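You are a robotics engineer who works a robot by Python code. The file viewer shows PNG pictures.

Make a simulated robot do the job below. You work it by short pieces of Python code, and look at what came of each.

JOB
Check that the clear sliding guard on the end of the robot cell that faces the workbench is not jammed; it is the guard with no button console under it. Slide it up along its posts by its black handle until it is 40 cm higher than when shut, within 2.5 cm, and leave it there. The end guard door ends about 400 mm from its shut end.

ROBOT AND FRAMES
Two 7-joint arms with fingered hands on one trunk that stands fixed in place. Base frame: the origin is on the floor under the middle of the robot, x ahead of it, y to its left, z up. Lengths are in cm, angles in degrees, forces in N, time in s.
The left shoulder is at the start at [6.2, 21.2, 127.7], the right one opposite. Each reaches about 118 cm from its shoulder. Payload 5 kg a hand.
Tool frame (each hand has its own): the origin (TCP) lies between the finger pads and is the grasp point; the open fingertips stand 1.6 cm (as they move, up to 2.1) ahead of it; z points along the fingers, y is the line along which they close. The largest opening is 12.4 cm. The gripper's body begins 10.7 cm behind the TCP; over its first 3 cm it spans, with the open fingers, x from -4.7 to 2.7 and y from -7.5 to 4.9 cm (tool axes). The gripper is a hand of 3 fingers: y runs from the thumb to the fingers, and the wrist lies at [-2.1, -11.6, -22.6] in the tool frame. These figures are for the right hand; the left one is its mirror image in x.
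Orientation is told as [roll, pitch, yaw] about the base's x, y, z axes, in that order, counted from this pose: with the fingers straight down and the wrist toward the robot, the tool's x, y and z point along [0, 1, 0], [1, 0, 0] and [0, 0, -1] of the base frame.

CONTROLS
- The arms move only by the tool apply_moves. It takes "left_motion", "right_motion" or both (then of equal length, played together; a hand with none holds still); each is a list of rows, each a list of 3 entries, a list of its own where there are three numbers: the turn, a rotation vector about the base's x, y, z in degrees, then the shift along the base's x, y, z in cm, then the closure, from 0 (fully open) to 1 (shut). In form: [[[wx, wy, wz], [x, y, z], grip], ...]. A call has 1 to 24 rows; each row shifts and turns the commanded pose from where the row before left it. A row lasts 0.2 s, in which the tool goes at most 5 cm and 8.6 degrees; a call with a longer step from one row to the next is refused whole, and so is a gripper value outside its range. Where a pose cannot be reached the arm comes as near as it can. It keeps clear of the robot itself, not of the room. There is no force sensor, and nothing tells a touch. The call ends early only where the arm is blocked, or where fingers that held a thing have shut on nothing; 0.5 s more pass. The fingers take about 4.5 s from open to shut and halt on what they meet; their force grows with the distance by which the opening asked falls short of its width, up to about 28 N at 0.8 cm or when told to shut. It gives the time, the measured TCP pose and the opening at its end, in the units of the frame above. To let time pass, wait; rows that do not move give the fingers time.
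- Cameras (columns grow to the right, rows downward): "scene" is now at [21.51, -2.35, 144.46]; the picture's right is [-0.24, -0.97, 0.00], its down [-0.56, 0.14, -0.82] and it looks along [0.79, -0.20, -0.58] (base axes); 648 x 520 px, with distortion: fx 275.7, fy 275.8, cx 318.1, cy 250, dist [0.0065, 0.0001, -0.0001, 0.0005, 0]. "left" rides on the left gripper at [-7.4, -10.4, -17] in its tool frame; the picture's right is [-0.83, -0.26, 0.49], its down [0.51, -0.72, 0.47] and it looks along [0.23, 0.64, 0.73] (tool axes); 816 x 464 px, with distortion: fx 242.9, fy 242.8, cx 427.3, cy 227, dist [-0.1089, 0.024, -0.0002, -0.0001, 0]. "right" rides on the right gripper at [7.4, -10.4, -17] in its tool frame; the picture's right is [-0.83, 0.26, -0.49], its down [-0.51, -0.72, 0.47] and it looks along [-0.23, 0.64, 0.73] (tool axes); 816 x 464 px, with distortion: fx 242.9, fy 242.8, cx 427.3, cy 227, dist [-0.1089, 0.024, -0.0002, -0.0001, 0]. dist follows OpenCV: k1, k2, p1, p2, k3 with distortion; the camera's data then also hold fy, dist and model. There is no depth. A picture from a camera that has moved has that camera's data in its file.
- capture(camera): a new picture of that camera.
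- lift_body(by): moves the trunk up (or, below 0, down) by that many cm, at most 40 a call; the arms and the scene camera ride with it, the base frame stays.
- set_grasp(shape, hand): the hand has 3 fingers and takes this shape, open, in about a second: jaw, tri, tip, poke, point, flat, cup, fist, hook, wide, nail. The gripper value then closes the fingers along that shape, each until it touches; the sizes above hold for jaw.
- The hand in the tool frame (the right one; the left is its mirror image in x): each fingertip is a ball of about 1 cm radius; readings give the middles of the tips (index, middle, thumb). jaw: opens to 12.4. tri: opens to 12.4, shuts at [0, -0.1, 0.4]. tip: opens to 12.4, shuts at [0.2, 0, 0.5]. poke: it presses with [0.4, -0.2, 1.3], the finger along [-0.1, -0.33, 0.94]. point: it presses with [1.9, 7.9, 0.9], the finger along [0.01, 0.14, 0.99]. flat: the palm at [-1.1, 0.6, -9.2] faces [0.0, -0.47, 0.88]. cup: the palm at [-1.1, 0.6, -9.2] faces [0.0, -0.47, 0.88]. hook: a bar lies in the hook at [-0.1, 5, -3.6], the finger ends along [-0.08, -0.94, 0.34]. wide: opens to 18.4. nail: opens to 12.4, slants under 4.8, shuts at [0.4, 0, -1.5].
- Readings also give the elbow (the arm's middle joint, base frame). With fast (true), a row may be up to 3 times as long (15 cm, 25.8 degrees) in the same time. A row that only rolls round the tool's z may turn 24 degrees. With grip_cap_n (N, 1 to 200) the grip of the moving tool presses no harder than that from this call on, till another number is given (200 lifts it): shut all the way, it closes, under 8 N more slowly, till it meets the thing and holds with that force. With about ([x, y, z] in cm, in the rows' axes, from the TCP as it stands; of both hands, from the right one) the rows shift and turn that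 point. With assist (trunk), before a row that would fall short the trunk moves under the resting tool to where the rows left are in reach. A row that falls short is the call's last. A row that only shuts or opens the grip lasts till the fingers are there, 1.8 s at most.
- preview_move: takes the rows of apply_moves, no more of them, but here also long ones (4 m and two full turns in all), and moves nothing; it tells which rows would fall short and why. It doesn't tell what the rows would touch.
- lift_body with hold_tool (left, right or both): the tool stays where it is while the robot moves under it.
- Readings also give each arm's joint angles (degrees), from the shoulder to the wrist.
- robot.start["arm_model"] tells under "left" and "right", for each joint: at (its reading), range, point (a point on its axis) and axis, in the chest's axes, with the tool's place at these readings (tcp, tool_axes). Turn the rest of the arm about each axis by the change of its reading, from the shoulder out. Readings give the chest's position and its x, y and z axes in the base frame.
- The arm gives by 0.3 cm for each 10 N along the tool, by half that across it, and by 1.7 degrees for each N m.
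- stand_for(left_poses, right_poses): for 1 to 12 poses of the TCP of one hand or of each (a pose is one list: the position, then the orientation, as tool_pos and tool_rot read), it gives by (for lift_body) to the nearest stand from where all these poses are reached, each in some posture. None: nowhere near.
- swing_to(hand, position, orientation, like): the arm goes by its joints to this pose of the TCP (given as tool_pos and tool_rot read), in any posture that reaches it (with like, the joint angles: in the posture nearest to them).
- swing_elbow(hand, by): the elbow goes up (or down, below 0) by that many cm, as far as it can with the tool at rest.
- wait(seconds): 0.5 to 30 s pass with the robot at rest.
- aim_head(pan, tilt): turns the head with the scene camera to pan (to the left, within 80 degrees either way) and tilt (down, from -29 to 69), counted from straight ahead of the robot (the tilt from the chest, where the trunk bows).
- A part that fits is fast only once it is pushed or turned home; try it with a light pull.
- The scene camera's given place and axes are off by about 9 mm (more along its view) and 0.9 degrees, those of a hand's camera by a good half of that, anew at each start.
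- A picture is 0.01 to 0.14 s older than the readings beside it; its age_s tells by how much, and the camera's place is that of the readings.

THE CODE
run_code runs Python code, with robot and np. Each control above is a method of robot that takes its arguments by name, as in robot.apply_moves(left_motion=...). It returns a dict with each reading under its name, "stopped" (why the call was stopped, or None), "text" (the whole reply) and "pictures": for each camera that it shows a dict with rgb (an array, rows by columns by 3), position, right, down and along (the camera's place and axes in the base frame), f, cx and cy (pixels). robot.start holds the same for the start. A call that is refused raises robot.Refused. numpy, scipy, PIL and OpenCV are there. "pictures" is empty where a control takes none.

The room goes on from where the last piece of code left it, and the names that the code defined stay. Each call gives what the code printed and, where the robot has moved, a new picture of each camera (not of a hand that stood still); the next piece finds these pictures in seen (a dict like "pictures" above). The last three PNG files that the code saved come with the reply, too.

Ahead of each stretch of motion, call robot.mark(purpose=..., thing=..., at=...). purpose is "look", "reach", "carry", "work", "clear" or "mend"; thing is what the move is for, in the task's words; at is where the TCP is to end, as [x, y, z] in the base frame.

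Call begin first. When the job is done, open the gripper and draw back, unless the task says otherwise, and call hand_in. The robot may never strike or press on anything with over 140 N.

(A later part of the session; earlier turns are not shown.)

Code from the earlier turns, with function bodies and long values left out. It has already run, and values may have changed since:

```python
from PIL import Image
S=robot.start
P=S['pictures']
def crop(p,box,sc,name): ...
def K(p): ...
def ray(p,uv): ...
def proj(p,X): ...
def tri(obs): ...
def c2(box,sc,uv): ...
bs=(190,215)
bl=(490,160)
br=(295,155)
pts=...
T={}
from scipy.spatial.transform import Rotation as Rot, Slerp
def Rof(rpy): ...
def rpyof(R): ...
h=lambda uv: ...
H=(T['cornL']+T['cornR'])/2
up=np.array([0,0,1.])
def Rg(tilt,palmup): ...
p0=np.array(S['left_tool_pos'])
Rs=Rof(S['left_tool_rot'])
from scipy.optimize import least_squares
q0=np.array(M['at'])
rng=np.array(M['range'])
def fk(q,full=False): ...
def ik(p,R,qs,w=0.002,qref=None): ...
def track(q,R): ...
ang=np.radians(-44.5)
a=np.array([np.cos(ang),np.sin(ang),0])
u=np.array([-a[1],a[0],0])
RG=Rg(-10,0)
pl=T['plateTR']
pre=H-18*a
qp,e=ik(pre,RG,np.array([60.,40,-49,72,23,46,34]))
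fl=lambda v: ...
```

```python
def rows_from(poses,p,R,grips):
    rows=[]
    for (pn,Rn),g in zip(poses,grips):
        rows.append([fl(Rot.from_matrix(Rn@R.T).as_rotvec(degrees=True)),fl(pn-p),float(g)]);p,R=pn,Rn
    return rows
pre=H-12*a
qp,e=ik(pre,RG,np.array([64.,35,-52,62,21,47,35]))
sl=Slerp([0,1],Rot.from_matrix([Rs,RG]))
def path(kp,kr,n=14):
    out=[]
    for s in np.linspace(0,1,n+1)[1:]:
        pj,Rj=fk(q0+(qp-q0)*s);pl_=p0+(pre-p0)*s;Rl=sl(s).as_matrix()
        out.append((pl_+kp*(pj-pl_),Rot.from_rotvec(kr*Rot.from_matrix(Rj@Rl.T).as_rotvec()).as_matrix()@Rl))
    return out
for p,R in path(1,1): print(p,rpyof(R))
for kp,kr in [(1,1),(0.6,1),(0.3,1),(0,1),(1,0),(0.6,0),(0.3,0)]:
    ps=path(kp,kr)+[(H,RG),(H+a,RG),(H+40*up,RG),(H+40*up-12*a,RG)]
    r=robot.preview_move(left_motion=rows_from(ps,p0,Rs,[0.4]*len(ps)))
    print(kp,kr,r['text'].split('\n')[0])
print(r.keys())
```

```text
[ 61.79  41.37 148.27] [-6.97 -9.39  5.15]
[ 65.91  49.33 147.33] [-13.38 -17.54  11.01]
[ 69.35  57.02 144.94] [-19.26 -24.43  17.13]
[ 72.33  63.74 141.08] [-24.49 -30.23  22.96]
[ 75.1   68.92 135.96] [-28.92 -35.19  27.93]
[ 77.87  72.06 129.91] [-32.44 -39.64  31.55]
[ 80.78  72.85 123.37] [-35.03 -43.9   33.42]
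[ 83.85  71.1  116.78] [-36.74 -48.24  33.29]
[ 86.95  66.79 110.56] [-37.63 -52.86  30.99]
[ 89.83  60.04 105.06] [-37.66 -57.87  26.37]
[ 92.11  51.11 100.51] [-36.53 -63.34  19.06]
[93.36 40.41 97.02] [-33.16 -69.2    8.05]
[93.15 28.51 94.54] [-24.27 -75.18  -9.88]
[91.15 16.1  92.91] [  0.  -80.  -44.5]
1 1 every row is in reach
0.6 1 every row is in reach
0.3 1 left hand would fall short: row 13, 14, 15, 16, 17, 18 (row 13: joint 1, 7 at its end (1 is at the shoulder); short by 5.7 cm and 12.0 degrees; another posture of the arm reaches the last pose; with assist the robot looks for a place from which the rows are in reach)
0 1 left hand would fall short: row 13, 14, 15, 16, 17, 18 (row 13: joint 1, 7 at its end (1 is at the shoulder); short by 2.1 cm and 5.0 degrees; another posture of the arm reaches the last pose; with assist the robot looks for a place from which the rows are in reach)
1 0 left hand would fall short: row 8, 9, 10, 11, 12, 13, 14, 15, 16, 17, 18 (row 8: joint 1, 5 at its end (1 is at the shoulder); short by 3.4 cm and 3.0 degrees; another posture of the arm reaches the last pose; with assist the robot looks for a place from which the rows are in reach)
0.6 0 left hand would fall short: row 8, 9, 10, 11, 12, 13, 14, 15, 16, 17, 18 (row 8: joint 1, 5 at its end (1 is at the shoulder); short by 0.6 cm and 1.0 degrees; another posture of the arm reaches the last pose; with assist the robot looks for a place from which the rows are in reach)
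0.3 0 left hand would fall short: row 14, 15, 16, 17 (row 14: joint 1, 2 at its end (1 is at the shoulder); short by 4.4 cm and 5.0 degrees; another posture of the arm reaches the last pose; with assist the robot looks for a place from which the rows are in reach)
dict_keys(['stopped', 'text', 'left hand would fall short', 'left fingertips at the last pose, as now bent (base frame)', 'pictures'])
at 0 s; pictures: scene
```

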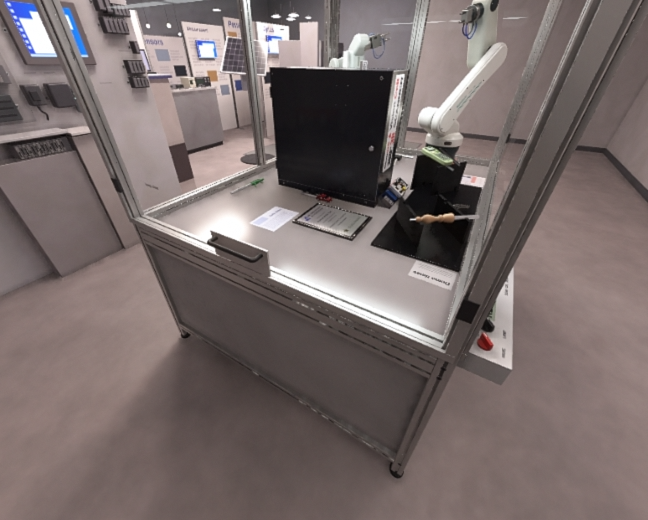

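```python
def onz(p,uv,z):
    o,d=ray(p,uv);return o+d*(z-o[2])/d[2]
print('bench',onz(P['left'],(335,440),0),onz(P['left'],(350,462),0),'wall',onz(P['left'],(243,372),0),onz(P['left'],(275,435),0),onz(P['scene'],(62,276),0),onz(P['scene'],(0,296),0))
def resample(ps,p,R,n=None,ds=4.8,da=8.0):
    ps=[(p,R)]+ps
    c=[0]
    for (p1,R1),(p2,R2) in zip(ps,ps[1:]):
        c.append(c[-1]+max(np.linalg.norm(p2-p1)/ds,np.degrees(Rot.from_matrix(R2@R1.T).magnitude())/da))
    c=np.array(c);n=n or int(np.ceil(c[-1]))
    sl=Slerp(c,Rot.from_matrix([x[1] for x in ps]));PP=np.array([x[0] for x in ps])
    return [(np.array([np.interp(t,c,PP[:,i]) for i in range(3)]),sl(min(t,c[-1])).as_matrix()) for t in np.linspace(0,c[-1],n+1)[1:]]
pre=H-14*a
qp,e=ik(pre,RG,np.array([64.,35,-52,62,21,47,35]))
for kp in (0.3,0.4,0.5,0.6):
  for kr in (0.7,1,1.3):
    ps=resample(path(kp,kr,60),p0,Rs);n=len(ps)
    pz=ps[1::2] if n>20 else ps
    pz=pz+[(H+a,RG),(H+40*up,RG),(H+40*up-12*a,RG)]
    r=robot.preview_move(left_motion=rows_from(pz,p0,Rs,[0.4]*len(pz)))
    print(kp,kr,n,r['text'].split('\n')[0][:120])
```

```text
bench [ 55.07 206.6    0.  ] [ 39.39 192.8    0.  ] wall [146.65 357.     0.  ] [ 72.1  282.93   0.  ] [234.7  156.07   0.  ] [219.69 188.55   0.  ]
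0.3 0.7 17 left hand would fall short: row 14, 15, 16, 17, 18, 19, 20 (row 14: joint 1, 7 at its end (1 is at the shoulder); short 
0.3 1 18 left hand would fall short: row 16, 17, 18, 19, 20, 21 (row 16: joint 1, 7 at its end (1 is at the shoulder); short by 3
0.3 1.3 19 left hand would fall short: row 17, 18, 19, 20, 21, 22 (row 17: joint 1, 7 at its end (1 is at the shoulder); short by 3
0.4 0.7 17 left hand would fall short: row 14, 15, 16, 17, 18, 19, 20 (row 14: joint 1, 7 at its end (1 is at the shoulder); short 
0.4 1 18 left hand would fall short: row 15, 16, 17, 18, 19, 20, 21 (row 15: joint 1, 7 at its end (1 is at the shoulder); short 
0.4 1.3 20 left hand would fall short: row 17, 18, 19, 20, 21, 22, 23 (row 17: joint 1, 7 at its end (1 is at the shoulder); short 
0.5 0.7 18 every row is in reach
0.5 1 19 every row is in reach
0.5 1.3 20 left hand would fall short: row 17, 18, 19, 20, 21, 22, 23 (row 17: joint 1, 7 at its end (1 is at the shoulder); short 
0.6 0.7 20 every row is in reach
0.6 1 20 every row is in reach
0.6 1.3 21 every row is in reach
at 0 s; pictures: scene
```

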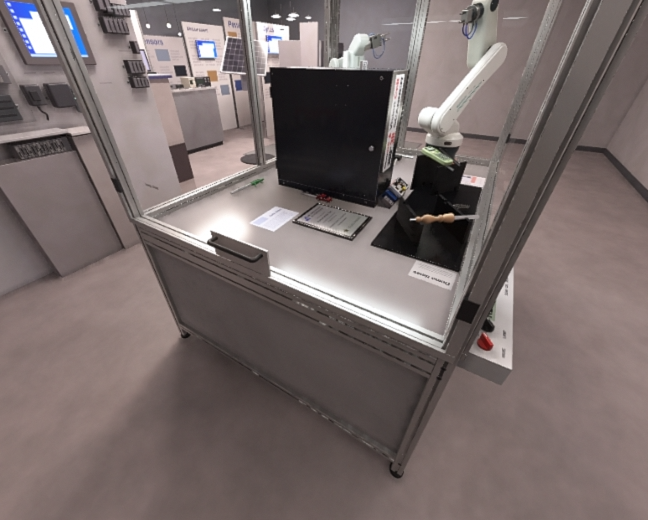

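```python
ps=resample(path(0.65,0.85,60),p0,Rs);n=len(ps)
rows=rows_from(ps,p0,Rs,np.linspace(0,0.45,n+1)[1:])
pv=robot.preview_move(left_motion=rows+rows_from([(H+a,RG),(H+40*up,RG),(H+40*up-12*a,RG)],pre,RG,[.45]*3))
print(n,pv['text'])
if pv['text'].startswith('every'):
    robot.mark(purpose="reach",thing="black handle of the end guard",at=fl(pre))
    r1=robot.apply_moves(left_motion=rows);print(r1['text'])
```

```text
21 left hand would fall short: row 15, 16, 17, 18, 19, 20, 21, 22, 23, 24 (row 15: joint 1, 7 at its end (1 is at the shoulder); short by 4.5 cm and 6.0 degrees; another posture of the arm reaches the last pose; with assist the robot looks for a place from which the rows are in reach)
left fingertips at the last pose, as now bent (base frame): [[91.7, 14.2, 139.9], [93.5, 15.9, 139.9], [90.4, 16.7, 125.9]]
at 0 s; pictures: scene
```

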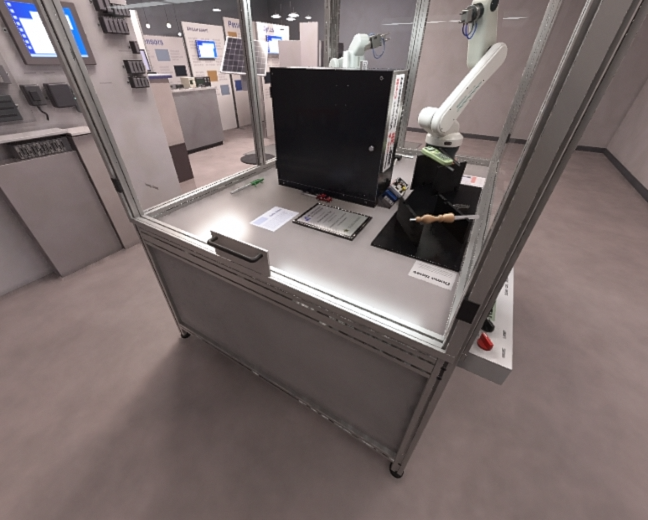

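```python
for kp in (0.5,0.6,0.7,0.8,0.9,1.0):
  o=[]
  for kr in (0.7,0.85,1,1.15,1.3):
    pz=resample(path(kp,kr,60),p0,Rs);n=len(pz)
    if n>22: pz=resample(path(kp,kr,60),p0,Rs,n=22)
    pz=pz+[(H+a,RG),(H+40*up,RG)]
    r=robot.preview_move(left_motion=rows_from(pz,p0,Rs,[0.4]*len(pz)))
    o.append((n,r['text'].startswith('every')))
  print(kp,o)
def dev(qa,qb):
    pa,pb=fk(qa)[0],fk(qb)[0];d=pb-pa;L=np.linalg.norm(d);d/=L;m=0
    for s in np.linspace(0,1,13):
        p=fk(qa+(qb-qa)*s)[0];m=max(m,np.linalg.norm(p-pa-d*np.clip((p-pa)@d,0,L)))
    return m
for R,seeds in ((RG,[[64.,35,-52,62,21,47,35],[51,4,12,67,111,-57,-98],[50,-10,40,67,90,-57,-98],[60,30,-30,67,160,-50,-130],[80,50,-80,67,50,47,20],[50,0,10,67,-50,57,80]]),(Rg(0,1),[[54,22,-14,87,55,-66,148],[70,45,-50,87,80,-45,160],[50,0,10,87,40,-80,140],[81,47,-70,87,-100,32,-14]])):
    for sd in seeds:
        q,e=ik(pre,R,np.array(sd,float));print(q.round(0),round(e,2),round(dev(q0,q),1))
    print()
```

```text
0.5 [(18, True), (19, True), (19, True), (20, False), (20, False)]
0.6 [(20, True), (20, True), (20, True), (21, True), (21, True)]
0.7 [(21, True), (21, True), (22, True), (22, True), (22, True)]
0.8 [(23, True), (23, True), (23, True), (23, True), (23, True)]
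0.9 [(25, False), (25, True), (25, True), (25, True), (25, True)]
1.0 [(27, False), (27, False), (27, False), (27, True), (27, True)]
[ 62.  37. -51.  66.  22.  47.  34.] 0.0 45.7
[  51.    3.   15.   66.  115.  -62. -102.] 0.0 35.2
[ 56.  -7.  34.  66.  96. -74. -99.] 0.0 39.9
[  52.   24.  -20.   66.  161.  -47. -123.] 0.0 27.9
[ 76.  42. -80.  66.  50.  55.  21.] 0.0 43.5
[ 50.   7.   8.  66. -57.  58.  75.] 0.0 52.7

[ 53.  23. -13.  89.  56. -67. 148.] 0.0 31.3
[ 69.  45. -51.  89.  74. -42. 162.] 0.0 29.1
[ 52.   4.   8.  89.  40. -82. 134.] 0.0 34.6
[ 81.  49. -70.  89. -99.  32. -15.] 0.0 45.6
at 0 s; pictures: scene
```

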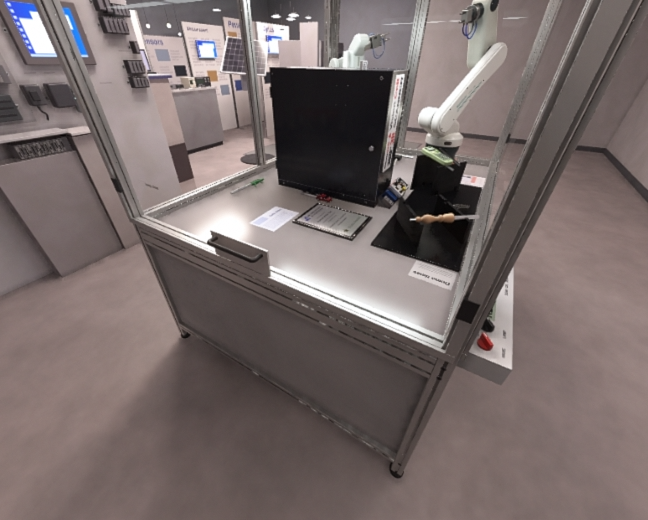

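```python
from scipy.optimize import minimize
def plen(qa,qb,n=7):
    X=[fk(qa+(qb-qa)*s) for s in np.linspace(0,1,n)]
    L=sum(np.linalg.norm(y[0]-x[0]) for x,y in zip(X,X[1:]))
    A=sum(np.degrees(Rot.from_matrix(y[1]@x[1].T).magnitude()) for x,y in zip(X,X[1:]))
    pa,pb=X[0][0],X[-1][0];d=(pb-pa)/np.linalg.norm(pb-pa)
    D=max(np.linalg.norm(x[0]-pa-d*((x[0]-pa)@d)) for x in X)
    C=min((pl-x[0])@a for x in X)
    return L,A,D,C,X[-1]
def cost(q):
    L,A,D,C,(p,R)=plen(q0,q)
    L2=np.linalg.norm(pre-p);A2=np.degrees(Rot.from_matrix(RG@R.T).magnitude())
    return L+L2+0.3*(A+A2)+0.3*(np.linalg.norm(q-q0)+np.linalg.norm(q-qp))+2*max(0,D-16)**2+max(0,30-C)**2
cands={}
for j2 in (80,70,60):
    x0=q0+(qp-q0)*(q0[1]-j2)/(q0[1]-qp[1])
    b=[(40,100),(0,j2)]+[(lo+10,hi-10) for lo,hi in rng[2:]]
    s=minimize(cost,x0,method='L-BFGS-B',bounds=b,options=dict(maxiter=40,eps=1e-3))
    L,A,D,C,(p,R)=plen(q0,s.x);cands[j2]=s.x
    print(j2,s.x.round(0),'L,A,D,C',np.array([L,A,D,C]),p,rpyof(R),'rest',np.linalg.norm(pre-p).round(),np.degrees(Rot.from_matrix(RG@R.T).magnitude()).round(),'dev2',dev(s.x,qp).round(1))
```

```text
80 [ 40.  80.  13. 123.  88. -37.  24.] L,A,D,C [17.92 52.62  5.54 48.17] [ 64.38  34.67 137.86] [-21.28 -44.46 -12.36] rest 54.0 38.0 dev2 20.9
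70 [ 40.  70.  13. 123.  84. -35.  19.] L,A,D,C [22.44 59.2   7.09 46.73] [ 66.23  34.51 135.74] [-25.03 -50.69 -10.48] rest 52.0 32.0 dev2 17.7
60 [ 40.  60.  14. 123.  81. -35.  15.] L,A,D,C [26.07 64.65  8.43 45.8 ] [ 67.4   34.36 134.2 ] [-29.25 -55.88  -6.96] rest 50.0 28.0 dev2 15.3
at 0 s; pictures: none, as the robot has not moved
```

```python
qm=cands[60];pm,Rm=fk(qm)
robot.mark(purpose="reach",thing="black handle of the end guard",at=fl(pre))
try:
    r0=robot.swing_to(hand="left",position=fl(pm),orientation=fl(rpyof(Rm)),like=fl(qm));print(r0['text'])
    pc=np.array(r0['left_tool_pos']);Rc=Rof(r0['left_tool_rot'])
    s2=Slerp([0,1],Rot.from_matrix([Rc,RG]));ctrl=pre-14*a+6*up
    ps=resample([((1-s)**2*pc+2*s*(1-s)*ctrl+s*s*pre,s2(s).as_matrix()) for s in np.linspace(0,1,41)[1:]],pc,Rc,ds=4.5)
    n=len(ps);rows=rows_from(ps,pc,Rc,np.linspace(0,0.45,n+1)[1:])
    pv=robot.preview_move(left_motion=rows+rows_from([(H+a,RG),(H+40*up,RG),(H+40*up-12*a,RG)],pre,RG,[.45]*3))
    print(n,pv['text'])
    if pv['text'].startswith('every'):
        r1=robot.apply_moves(left_motion=rows);print(r1['text'])
except robot.Refused as ex: print('refused',ex)
```

```text
clock: 6.1
left_tool_pos: [67.31, 34.33, 134.06]
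left_tool_rot: [-29.2, -55.6, -7.1]
left_opening: 12.38
left_shape: jaw
left_fingertips: [[-0.85, 7.09, 0.39], [1.57, 7.16, 0.44], [0.04, -7.16, 0.13]]
left_joint angles: [42.7, 100.0, -15.6, 122.6, -84.7, -7.9, -159.2]
left_elbow: [7.33, 68.48, 136.02]
right_tool_pos: [57.61, -17.75, 153.98]
right_tool_rot: [-0.1, -0.1, 0.1]
right_opening: 12.37
right_shape: jaw
right_fingertips: [[0.89, 7.1, 0.41], [-1.65, 7.16, 0.51], [0.03, -7.17, 0.23]]
right_joint angles: [16.0, 141.9, 46.0, 103.3, 122.0, -72.8, 46.4]
right_elbow: [13.93, -48.67, 166.6]
trunk travel left (down, up): [-46.9, 9.5]
chest position: [4.35, -0.04, 128.63]
chest axes: [[0.9165, 0.0, -0.4001], [0.0, 1.0, 0.0], [0.4001, 0.0, 0.9165]]
head pan, tilt: [-13.9, 35.1]
12 every row is in reach
left fingertips at the last pose, as now bent (base frame): [[91.7, 14.4, 140.0], [93.6, 16.1, 140.1], [90.5, 16.9, 125.9]]
clock: 9.2
left_tool_pos: [89.78, 17.58, 93.28]
left_tool_rot: [-0.2, -80.5, -44.1]
left_opening: 6.74
left_shape: jaw
left_fingertips: [[-0.82, 4.32, 0.58], [1.56, 4.42, 0.5], [-0.01, -4.44, 0.35]]
left_joint angles: [65.3, 38.3, -57.5, 65.7, -150.2, -48.8, -150.1]
left_elbow: [33.8, 48.27, 99.67]
right_tool_pos: [57.4, -17.62, 154.01]
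right_tool_rot: [-0.1, -0.2, 0.1]
right_opening: 12.37
right_shape: jaw
right_fingertips: [[0.89, 7.1, 0.41], [-1.65, 7.16, 0.51], [0.03, -7.17, 0.23]]
right_joint angles: [16.2, 141.9, 46.1, 103.2, 122.0, -72.9, 46.3]
right_elbow: [13.58, -48.63, 166.38]
left joints allow a turn about the tool's z of: [40.0, -60.0]
trunk travel left (down, up): [-46.9, 9.5]
chest position: [4.4, 0.04, 128.5]
chest axes: [[0.9158, -0.0003, -0.4016], [0.0002, 1.0, -0.0004], [0.4016, 0.0003, 0.9158]]
head pan, tilt: [-13.9, 35.1]
at 9 s; pictures: scene, left
```

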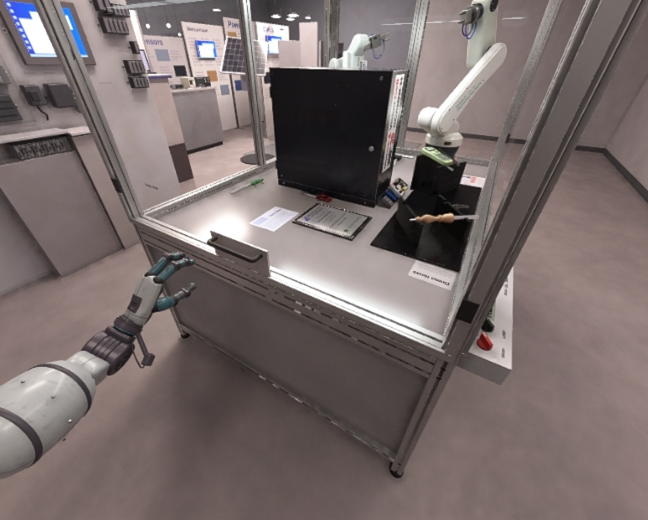

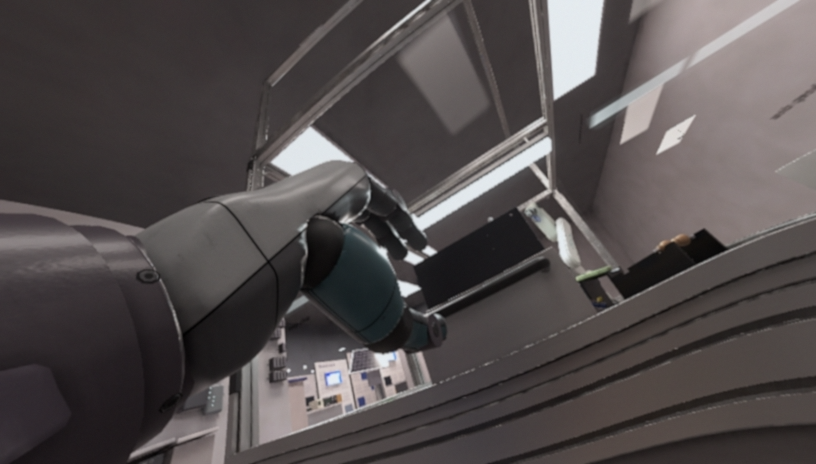

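```python
def avg(cam,n=5):
    rr=[robot.capture(camera=cam) for _ in range(n)]
    p=dict(rr[-1]['pictures'][cam]);p['rgb']=np.mean([x['pictures'][cam]['rgb'].astype(float) for x in rr],0);return p,rr[-1]
L1,rr=avg('left');S1,rr=avg('scene');print(rr['text'])
print({k:v for k,v in L1.items() if k!='rgb'});print({k:v for k,v in S1.items() if k!='rgb'})
from PIL import ImageDraw
def show(p,box,sc,name,marks=[],gam=0.7):
    x=(255*(np.asarray(p['rgb'],float)/255)**gam).astype(np.uint8)
    im=Image.fromarray(x).crop(box);im=im.resize((im.width*sc,im.height*sc),Image.BICUBIC);d=ImageDraw.Draw(im)
    for X in marks:
        uv=(proj(p,X)[0]+0.5-np.array(box[:2]))*sc;d.ellipse([uv[0]-3,uv[1]-3,uv[0]+3,uv[1]+3],fill=(255,0,0))
    im.save(name)
pc=np.array(r1['left_tool_pos']);Rc=Rof(r1['left_tool_rot'])
tips=[pc+Rc@np.array(t) for t in r1['left_fingertips']]
show(L1,(390,220,610,400),6,'a.png',list(T.values())+tips)
show(S1,(140,220,280,310),10,'b.png',list(T.values())+tips)
```

```text
taken
{'position': array([71.47, 25.37, 85.88]), 'right': array([-0.26, -0.9 , -0.34]), 'down': array([ 0.6 ,  0.12, -0.79]), 'along': array([ 0.76, -0.41,  0.51]), 'f': 242.9, 'cx': 427.3, 'cy': 227.0, 'fy': 242.8, 'dist': array([-0.11,  0.02, -0.  , -0.  ,  0.  ]), 'model': 'radial', 'age_s': 0.12}
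{'position': array([ 21.4 ,  -2.31, 144.45]), 'right': array([-0.24, -0.97,  0.  ]), 'down': array([-0.56,  0.14, -0.82]), 'along': array([ 0.79, -0.2 , -0.57]), 'f': 275.7, 'cx': 318.1, 'cy': 250.0, 'fy': 275.8, 'dist': array([ 0.01,  0.  , -0.  ,  0.  ,  0.  ]), 'model': 'radial', 'age_s': 0.129}
at 9 s; pictures: a.png, b.png
```

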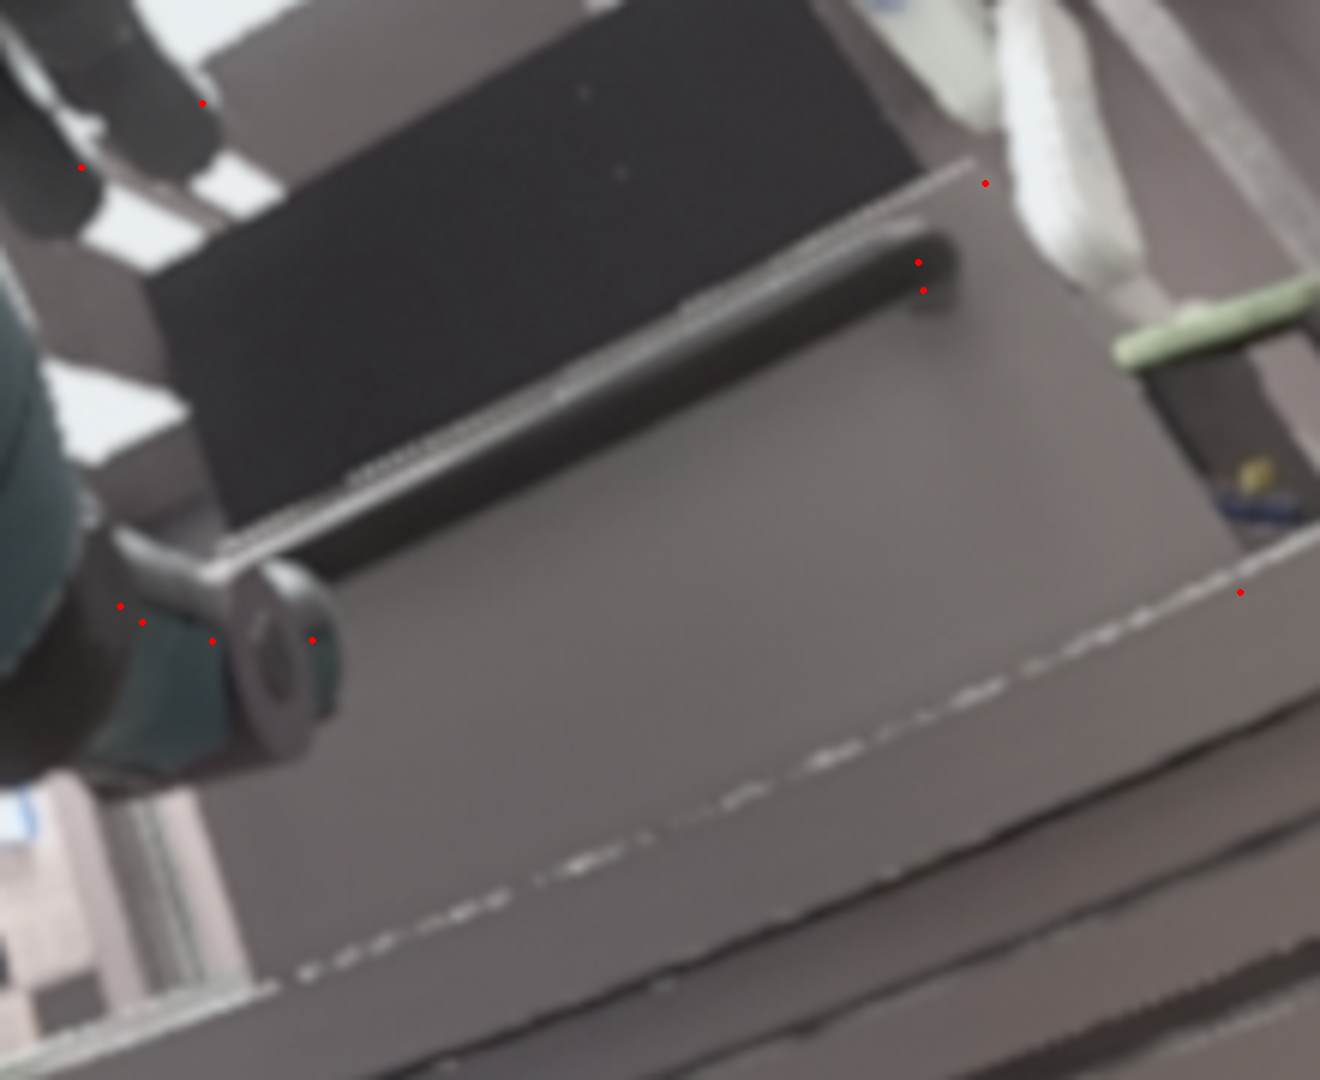

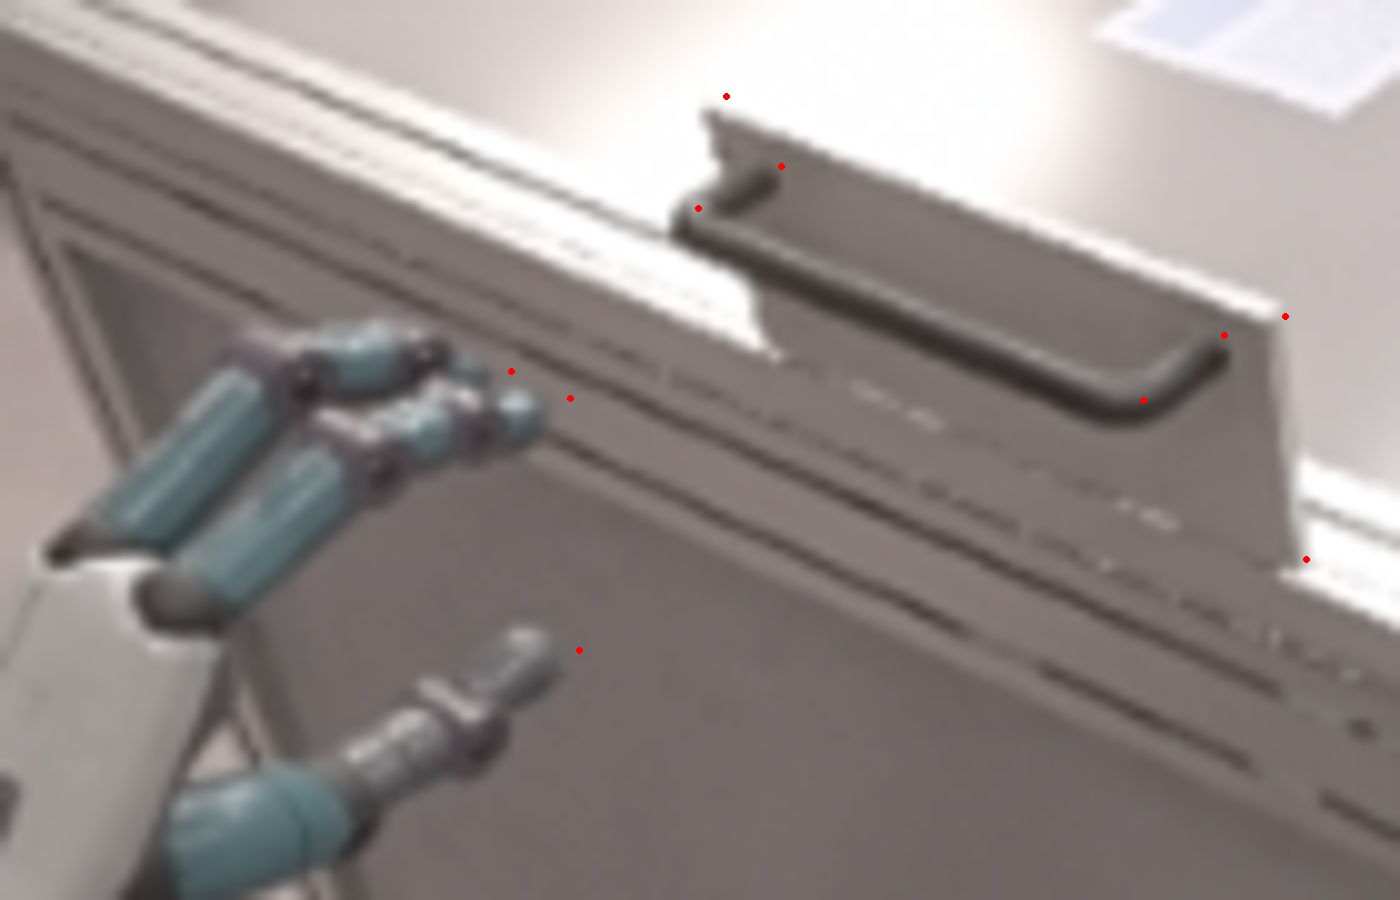

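```python
def camR(p): return np.array([p['right'],p['down'],p['along']]).T
Rtc=Rs.T@camR(P['left']);ptc=Rs.T@(P['left']['position']-p0)
def tool_from(p):
    R=Rot.from_matrix(camR(p)@Rtc.T).as_matrix();return p['position']-R@ptc,R
pc,Rc=tool_from(L1);print(pc,rpyof(Rc),ptc)
tips=[pc+Rc@np.array(t) for t in r1['left_fingertips']]
show(L1,(350,190,470,370),7,'a.png',tips,gam=0.55)
tips0=[p0+Rs@np.array(t) for t in S['left_fingertips']]
show(P['left'],(350,180,480,400),6,'b.png',tips0)
show(L1,(0,0,816,464),2,'c.png')
```

```text
[90.03 17.61 93.34] [  0.28 -80.57 -44.37] [ -7.35 -10.42 -17.25]
at 9 s; pictures: a.png, b.png, c.png
```

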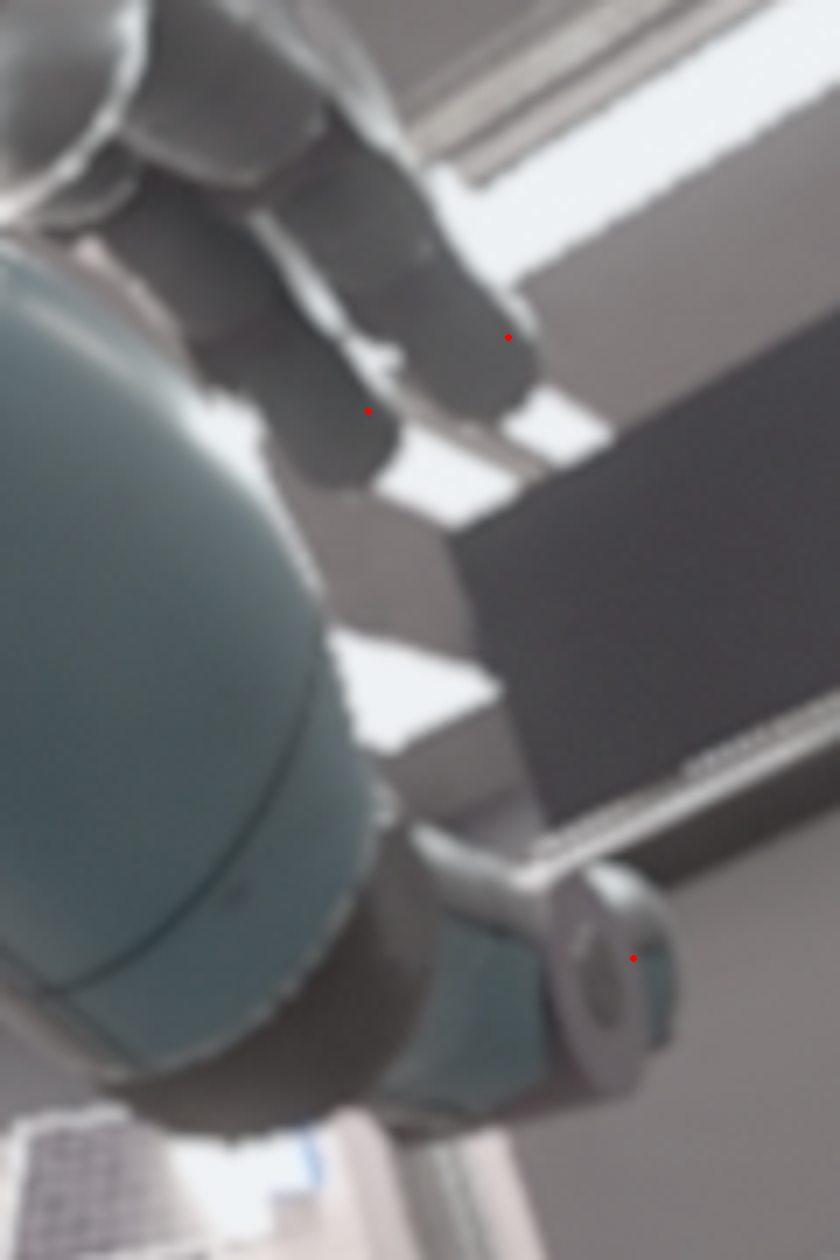

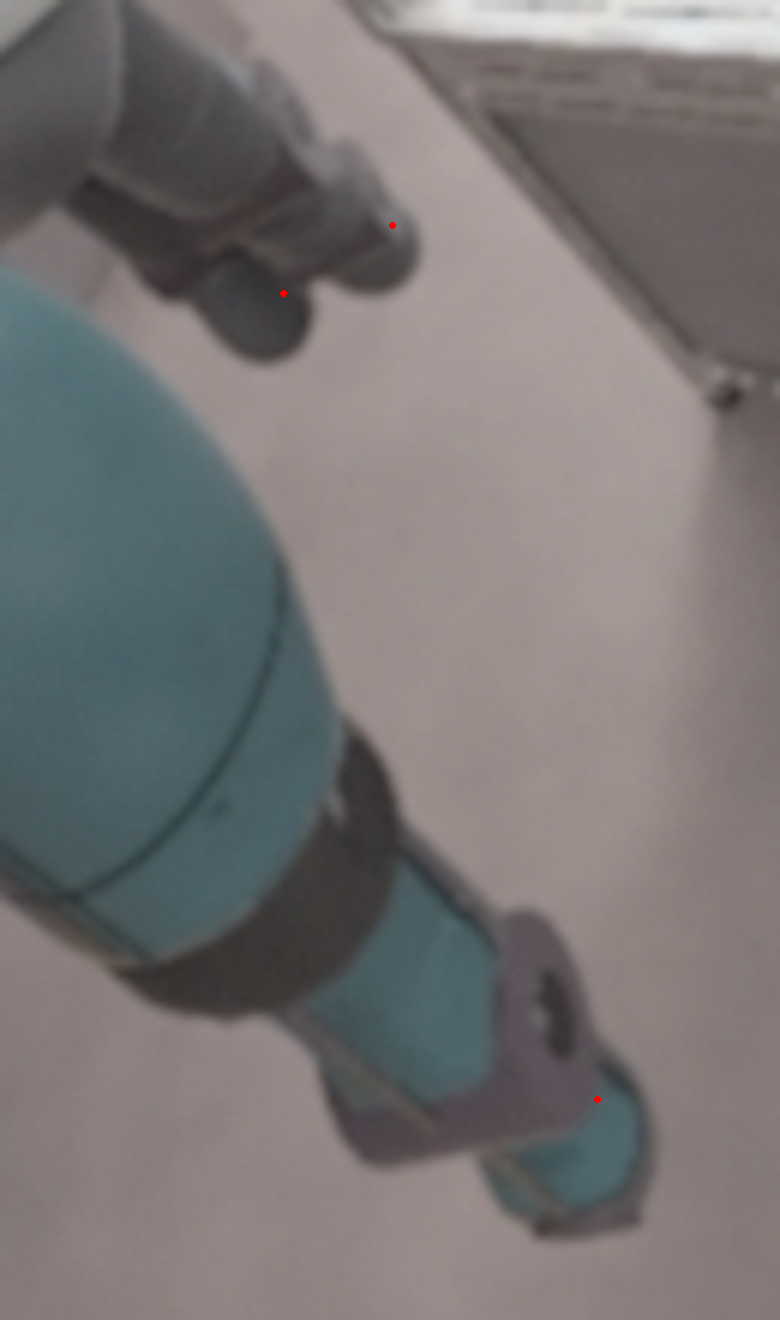

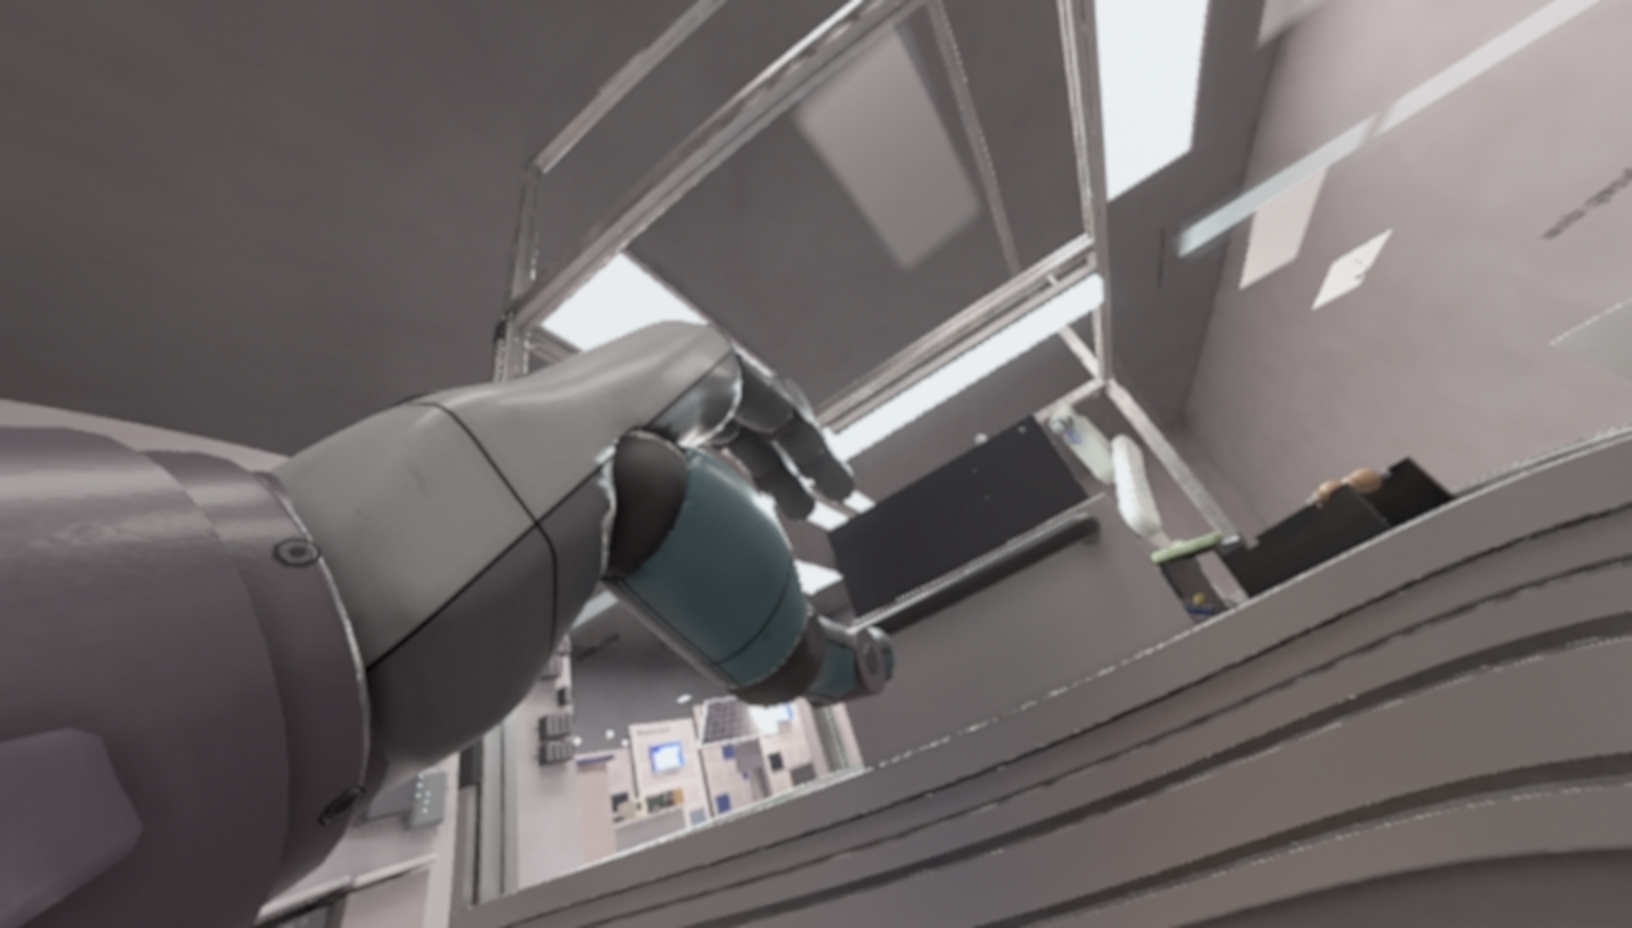

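```python
pc=np.array(r1['left_tool_pos']);Rc=Rof(r1['left_tool_rot'])
tips=[pc+Rc@np.array(t) for t in r1['left_fingertips']]
def adj(p,e):
    R=camR(p);q=dict(p);q['position']=p['position']+R@e[:3];R=R@Rot.from_rotvec(e[3:],degrees=True).as_matrix()
    q['right'],q['down'],q['along']=R.T;return q
V={'S0':(P['scene'],0),'L0':(P['left'],1),'R0':(P['right'],2),'S1':(S1,0),'L1':(L1,1)}
obs=[]
for k in ('plateTL','plateTR','footL','footR'):
    for v,b,uv in zip(('S0','L0','R0'),(bs,bl,br),pts[k]): obs.append((k,v,c2(b,10,uv)))
bL=(390,220)
obs+= [('plateTR','L1',c2(bL,6,(975,158))),('footR','L1',c2(bL,6,(925,280)))]
m={'scene':'S0','left':'L0','right':'R0'}
for k,o in {'fL':[('scene',(370,670)),('left',(942,491)),('right',(574,382))],
 'fR':[('scene',(793,942)),('left',(1398,594)),('right',(679,752))],
 'blockL':[('scene',(234,370)),('left',(795,332)),('right',(599,137))],
 'paper':[('scene',(548,463)),('left',(1076,289)),('right',(762,378))],
 'cert':[('scene',(704,480)),('left',(1254,245)),('right',(850,488))],
 'lock':[('scene',(742,297)),('left',(1232,10)),('right',(1034,251))],
 'boxTL':[('scene',(540,136)),('right',(974,127))]}.items():
    obs+=[(k,m[c],h(uv)) for c,uv in o]
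obs+=[('boxTL','L1',c2(bL,6,(145,280)))]
obs=[o for o in obs if not(o[0]=='lock' and o[1]=='R0')]
known=[(tips[0],'S1',c2((140,220),10,(518,415))),(tips[1],'S1',c2((140,220),10,(460,382))),(tips[2],'S1',c2((140,220),10,(528,660))),
(tips[0],'L1',c2((350,190),7,(480,365))),(tips[1],'L1',c2((350,190),7,(342,435))),
(tips0[0],'L0',c2((350,180),6,(372,248))),(tips0[1],'L0',c2((350,180),6,(265,316))),(tips0[2],'L0',c2((350,180),6,(575,1135)))]
bar=[('S1',c2((140,220),10,(760,258))),('S1',c2((140,220),10,(1050,384))),('L1',c2(bL,6,(350,535))),('L1',c2(bL,6,(600,413))),('L1',c2(bL,6,(850,282))),('L0',c2(bl,10,(300,278))),('L0',c2(bl,10,(700,308))),('R0',c2(br,10,(225,300))),('R0',c2(br,10,(315,600)))]
names=sorted({o[0] for o in obs})
X0=np.array([tri([(V[v][0],uv) for k,v,uv in obs if k==nm])[0] for nm in names])
def res(x):
    E=x[:18].reshape(3,6);B=x[18:21];X=x[21:].reshape(-1,3);C={v:adj(p,E[i]) for v,(p,i) in V.items()}
    r=[E[0]/[.5,.5,.7,.55,.55,.55],E[1]/[.3,.3,.4,.35,.35,.35],E[2]/[.3,.3,.4,.35,.35,.35]]
    for k,v,uv in obs: r.append((proj(C[v],X[names.index(k)])[0]-uv)/0.7)
    for Xk,v,uv in known: r.append((proj(C[v],Xk)[0]-uv)/(0.8 if v[0]=='S' else 1.5))
    aa=np.array([np.cos(np.radians(B[2])),np.sin(np.radians(B[2])),0]);uu=np.array([-aa[1],aa[0],0]);c=H+B[0]*aa+B[1]*up
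    for v,uv in bar:
        o,d=ray(C[v],uv);n=np.cross(c-o,uu);n/=np.linalg.norm(n);r.append([n@d*250/0.6])
    return np.concatenate(r)
s=least_squares(res,np.r_[np.zeros(18),0,0,-44.5,X0.ravel()],loss='soft_l1')
E=s.x[:18].reshape(3,6);print(E);B=s.x[18:21];print('bar',B,np.sqrt(np.diag(np.linalg.inv(s.jac.T@s.jac)))[18:21])
XX=dict(zip(names,s.x[21:].reshape(-1,3)))
for k,X in XX.items(): print(k,X,np.array([(X-H)@a,(X-H)@u]))
print(s.fun.round(1))
```

```text
[[-0.01 -0.    1.55  0.29  0.43  0.02]
 [ 0.46 -0.46 -0.06 -0.04 -0.18 -0.34]
 [-0.07  0.21 -0.27 -0.6  -0.09 -0.39]]
bar [  0.03   0.23 -45.22] [0.2  0.1  0.95]
blockL [148.59  51.04 100.17] [ 4.48 65.18]
boxTL [185.67 -19.46 139.32] [80.34 40.89]
cert [113.82 -40.48  81.14] [ 43.82 -24.47]
fL [148.66  49.42   4.03] [ 5.66 64.07]
fR [ 55.67 -44.83   2.19] [  5.4  -68.33]
footL [108.74  11.49  93.09] [3.78 9.04]
footR [94.98 -2.59 93.22] [  3.83 -10.65]
lock [143.19 -58.03 109.81] [ 77.08 -16.4 ]
paper [129.76  -9.52  80.46] [33.5   8.78]
plateTL [110.65  13.06  95.08] [ 4.04 11.49]
plateTR [93.19 -4.39 95.14] [  3.81 -13.19]
[-0.  -0.   2.2  0.5  0.8  0.   1.5 -1.5 -0.1 -0.1 -0.5 -1.  -0.2  0.7
 -0.7 -1.7 -0.3 -1.1  0.4  0.3  0.4 -0.  -0.3 -1.2 -1.4 -0.5 -0.1 -0.9
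 -0.4 -0.6 -0.3 -0.6 -0.2  0.8  0.7  0.6 -0.1 -1.  -0.7  0.8  0.4  0.4
  1.   0.1  0.2 -0.   0.   0.   0.1  0.2  0.1 -0.2 -0.7  0.   0.2  0.3
  0.9  0.2 -0.   0.4  0.3 -0.4 -0.1 -0.3 -0.  -0.3 -0.5 -0.1 -0.1  1.1
  0.2 -0.3 -0.7 -0.4 -0.4  1.8  0.2 -0.2 -0.   0.2  0.4  0.3 -0.1 -0.3
 -0.2 -0.1  0.4  0.   0.1  0.7  0.4  1.6  0.8 -0.3  0.6 -0.  -0.   0.3
 -0.2  0.1 -1.9 -0.2  0.4 -0.3  0.4 -0.3  0.  -0.3 -0.2  0.1  0.4]
at 9 s; pictures: none, as the robot has not moved
```

```python
Hb=H+B[0]*a+B[1]*up-0.8*u
G=Hb+0.6*RG[:,2]
def line(r,p,R,fr,g):
    pc=np.array(r['left_tool_pos']);Rc=Rof(r['left_tool_rot']);R=Rc if R is None else R
    s2=Slerp([0,1],Rot.from_matrix([Rc,R]))
    return rows_from([(pc+(p-pc)*s,s2(s).as_matrix()) for s in fr],pc,Rc,g)
robot.mark(purpose="reach",thing="black handle of the end guard",at=fl(G))
r2=robot.apply_moves(left_motion=line(r1,G,RG,[.15,.37,.59,.77,.89,.96,1],np.linspace(.47,.6,7)));print(G,r2['text'])
L2,_=avg('left',3);S2,_=avg('scene',3)
pc=np.array(r2['left_tool_pos']);Rc=Rof(r2['left_tool_rot'])
tips=[pc+Rc@np.array(t) for t in r2['left_fingertips']]
print('bar in tool',Rc.T@(Hb-pc))
mk=[Hb+k*u for k in (-8,-4,0,4,8)]+tips+[XX['plateTR']]
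show(adj(L2,E[1]),(340,130,680,380),4,'a.png',mk,gam=.6)
show(adj(S2,E[0]),(170,210,290,300),10,'b.png',mk)
```

```text
[99.59  6.69 93.04] clock: 11.1
left_tool_pos: [99.63, 6.73, 92.64]
left_tool_rot: [0.8, -79.9, -45.0]
left_opening: 5.02
left_shape: jaw
left_fingertips: [[-0.81, 3.37, 0.52], [1.59, 3.64, 0.56], [0.02, -3.46, 0.35]]
left_joint angles: [77.2, 21.0, -66.5, 41.4, -148.7, -52.8, -148.8]
left_elbow: [43.85, 35.18, 101.64]
right_tool_pos: [57.45, -17.73, 154.01]
right_tool_rot: [-0.1, -0.1, 0.1]
right_opening: 12.37
right_shape: jaw
right_fingertips: [[0.89, 7.1, 0.41], [-1.65, 7.16, 0.51], [0.03, -7.17, 0.23]]
right_joint angles: [16.1, 141.9, 46.0, 103.2, 122.0, -72.9, 46.4]
right_elbow: [13.58, -48.63, 166.38]
left joints allow a turn about the tool's z of: [50.0, -60.0]
trunk travel left (down, up): [-46.9, 9.5]
chest position: [4.41, -0.07, 128.58]
chest axes: [[0.916, -0.0001, -0.4013], [0.0001, 1.0, 0.0001], [0.4013, -0.0001, 0.916]]
head pan, tilt: [-13.9, 35.1]
bar in tool [-0.05  0.39 -0.67]
at 11 s; pictures: scene, left, a.png, b.png
```

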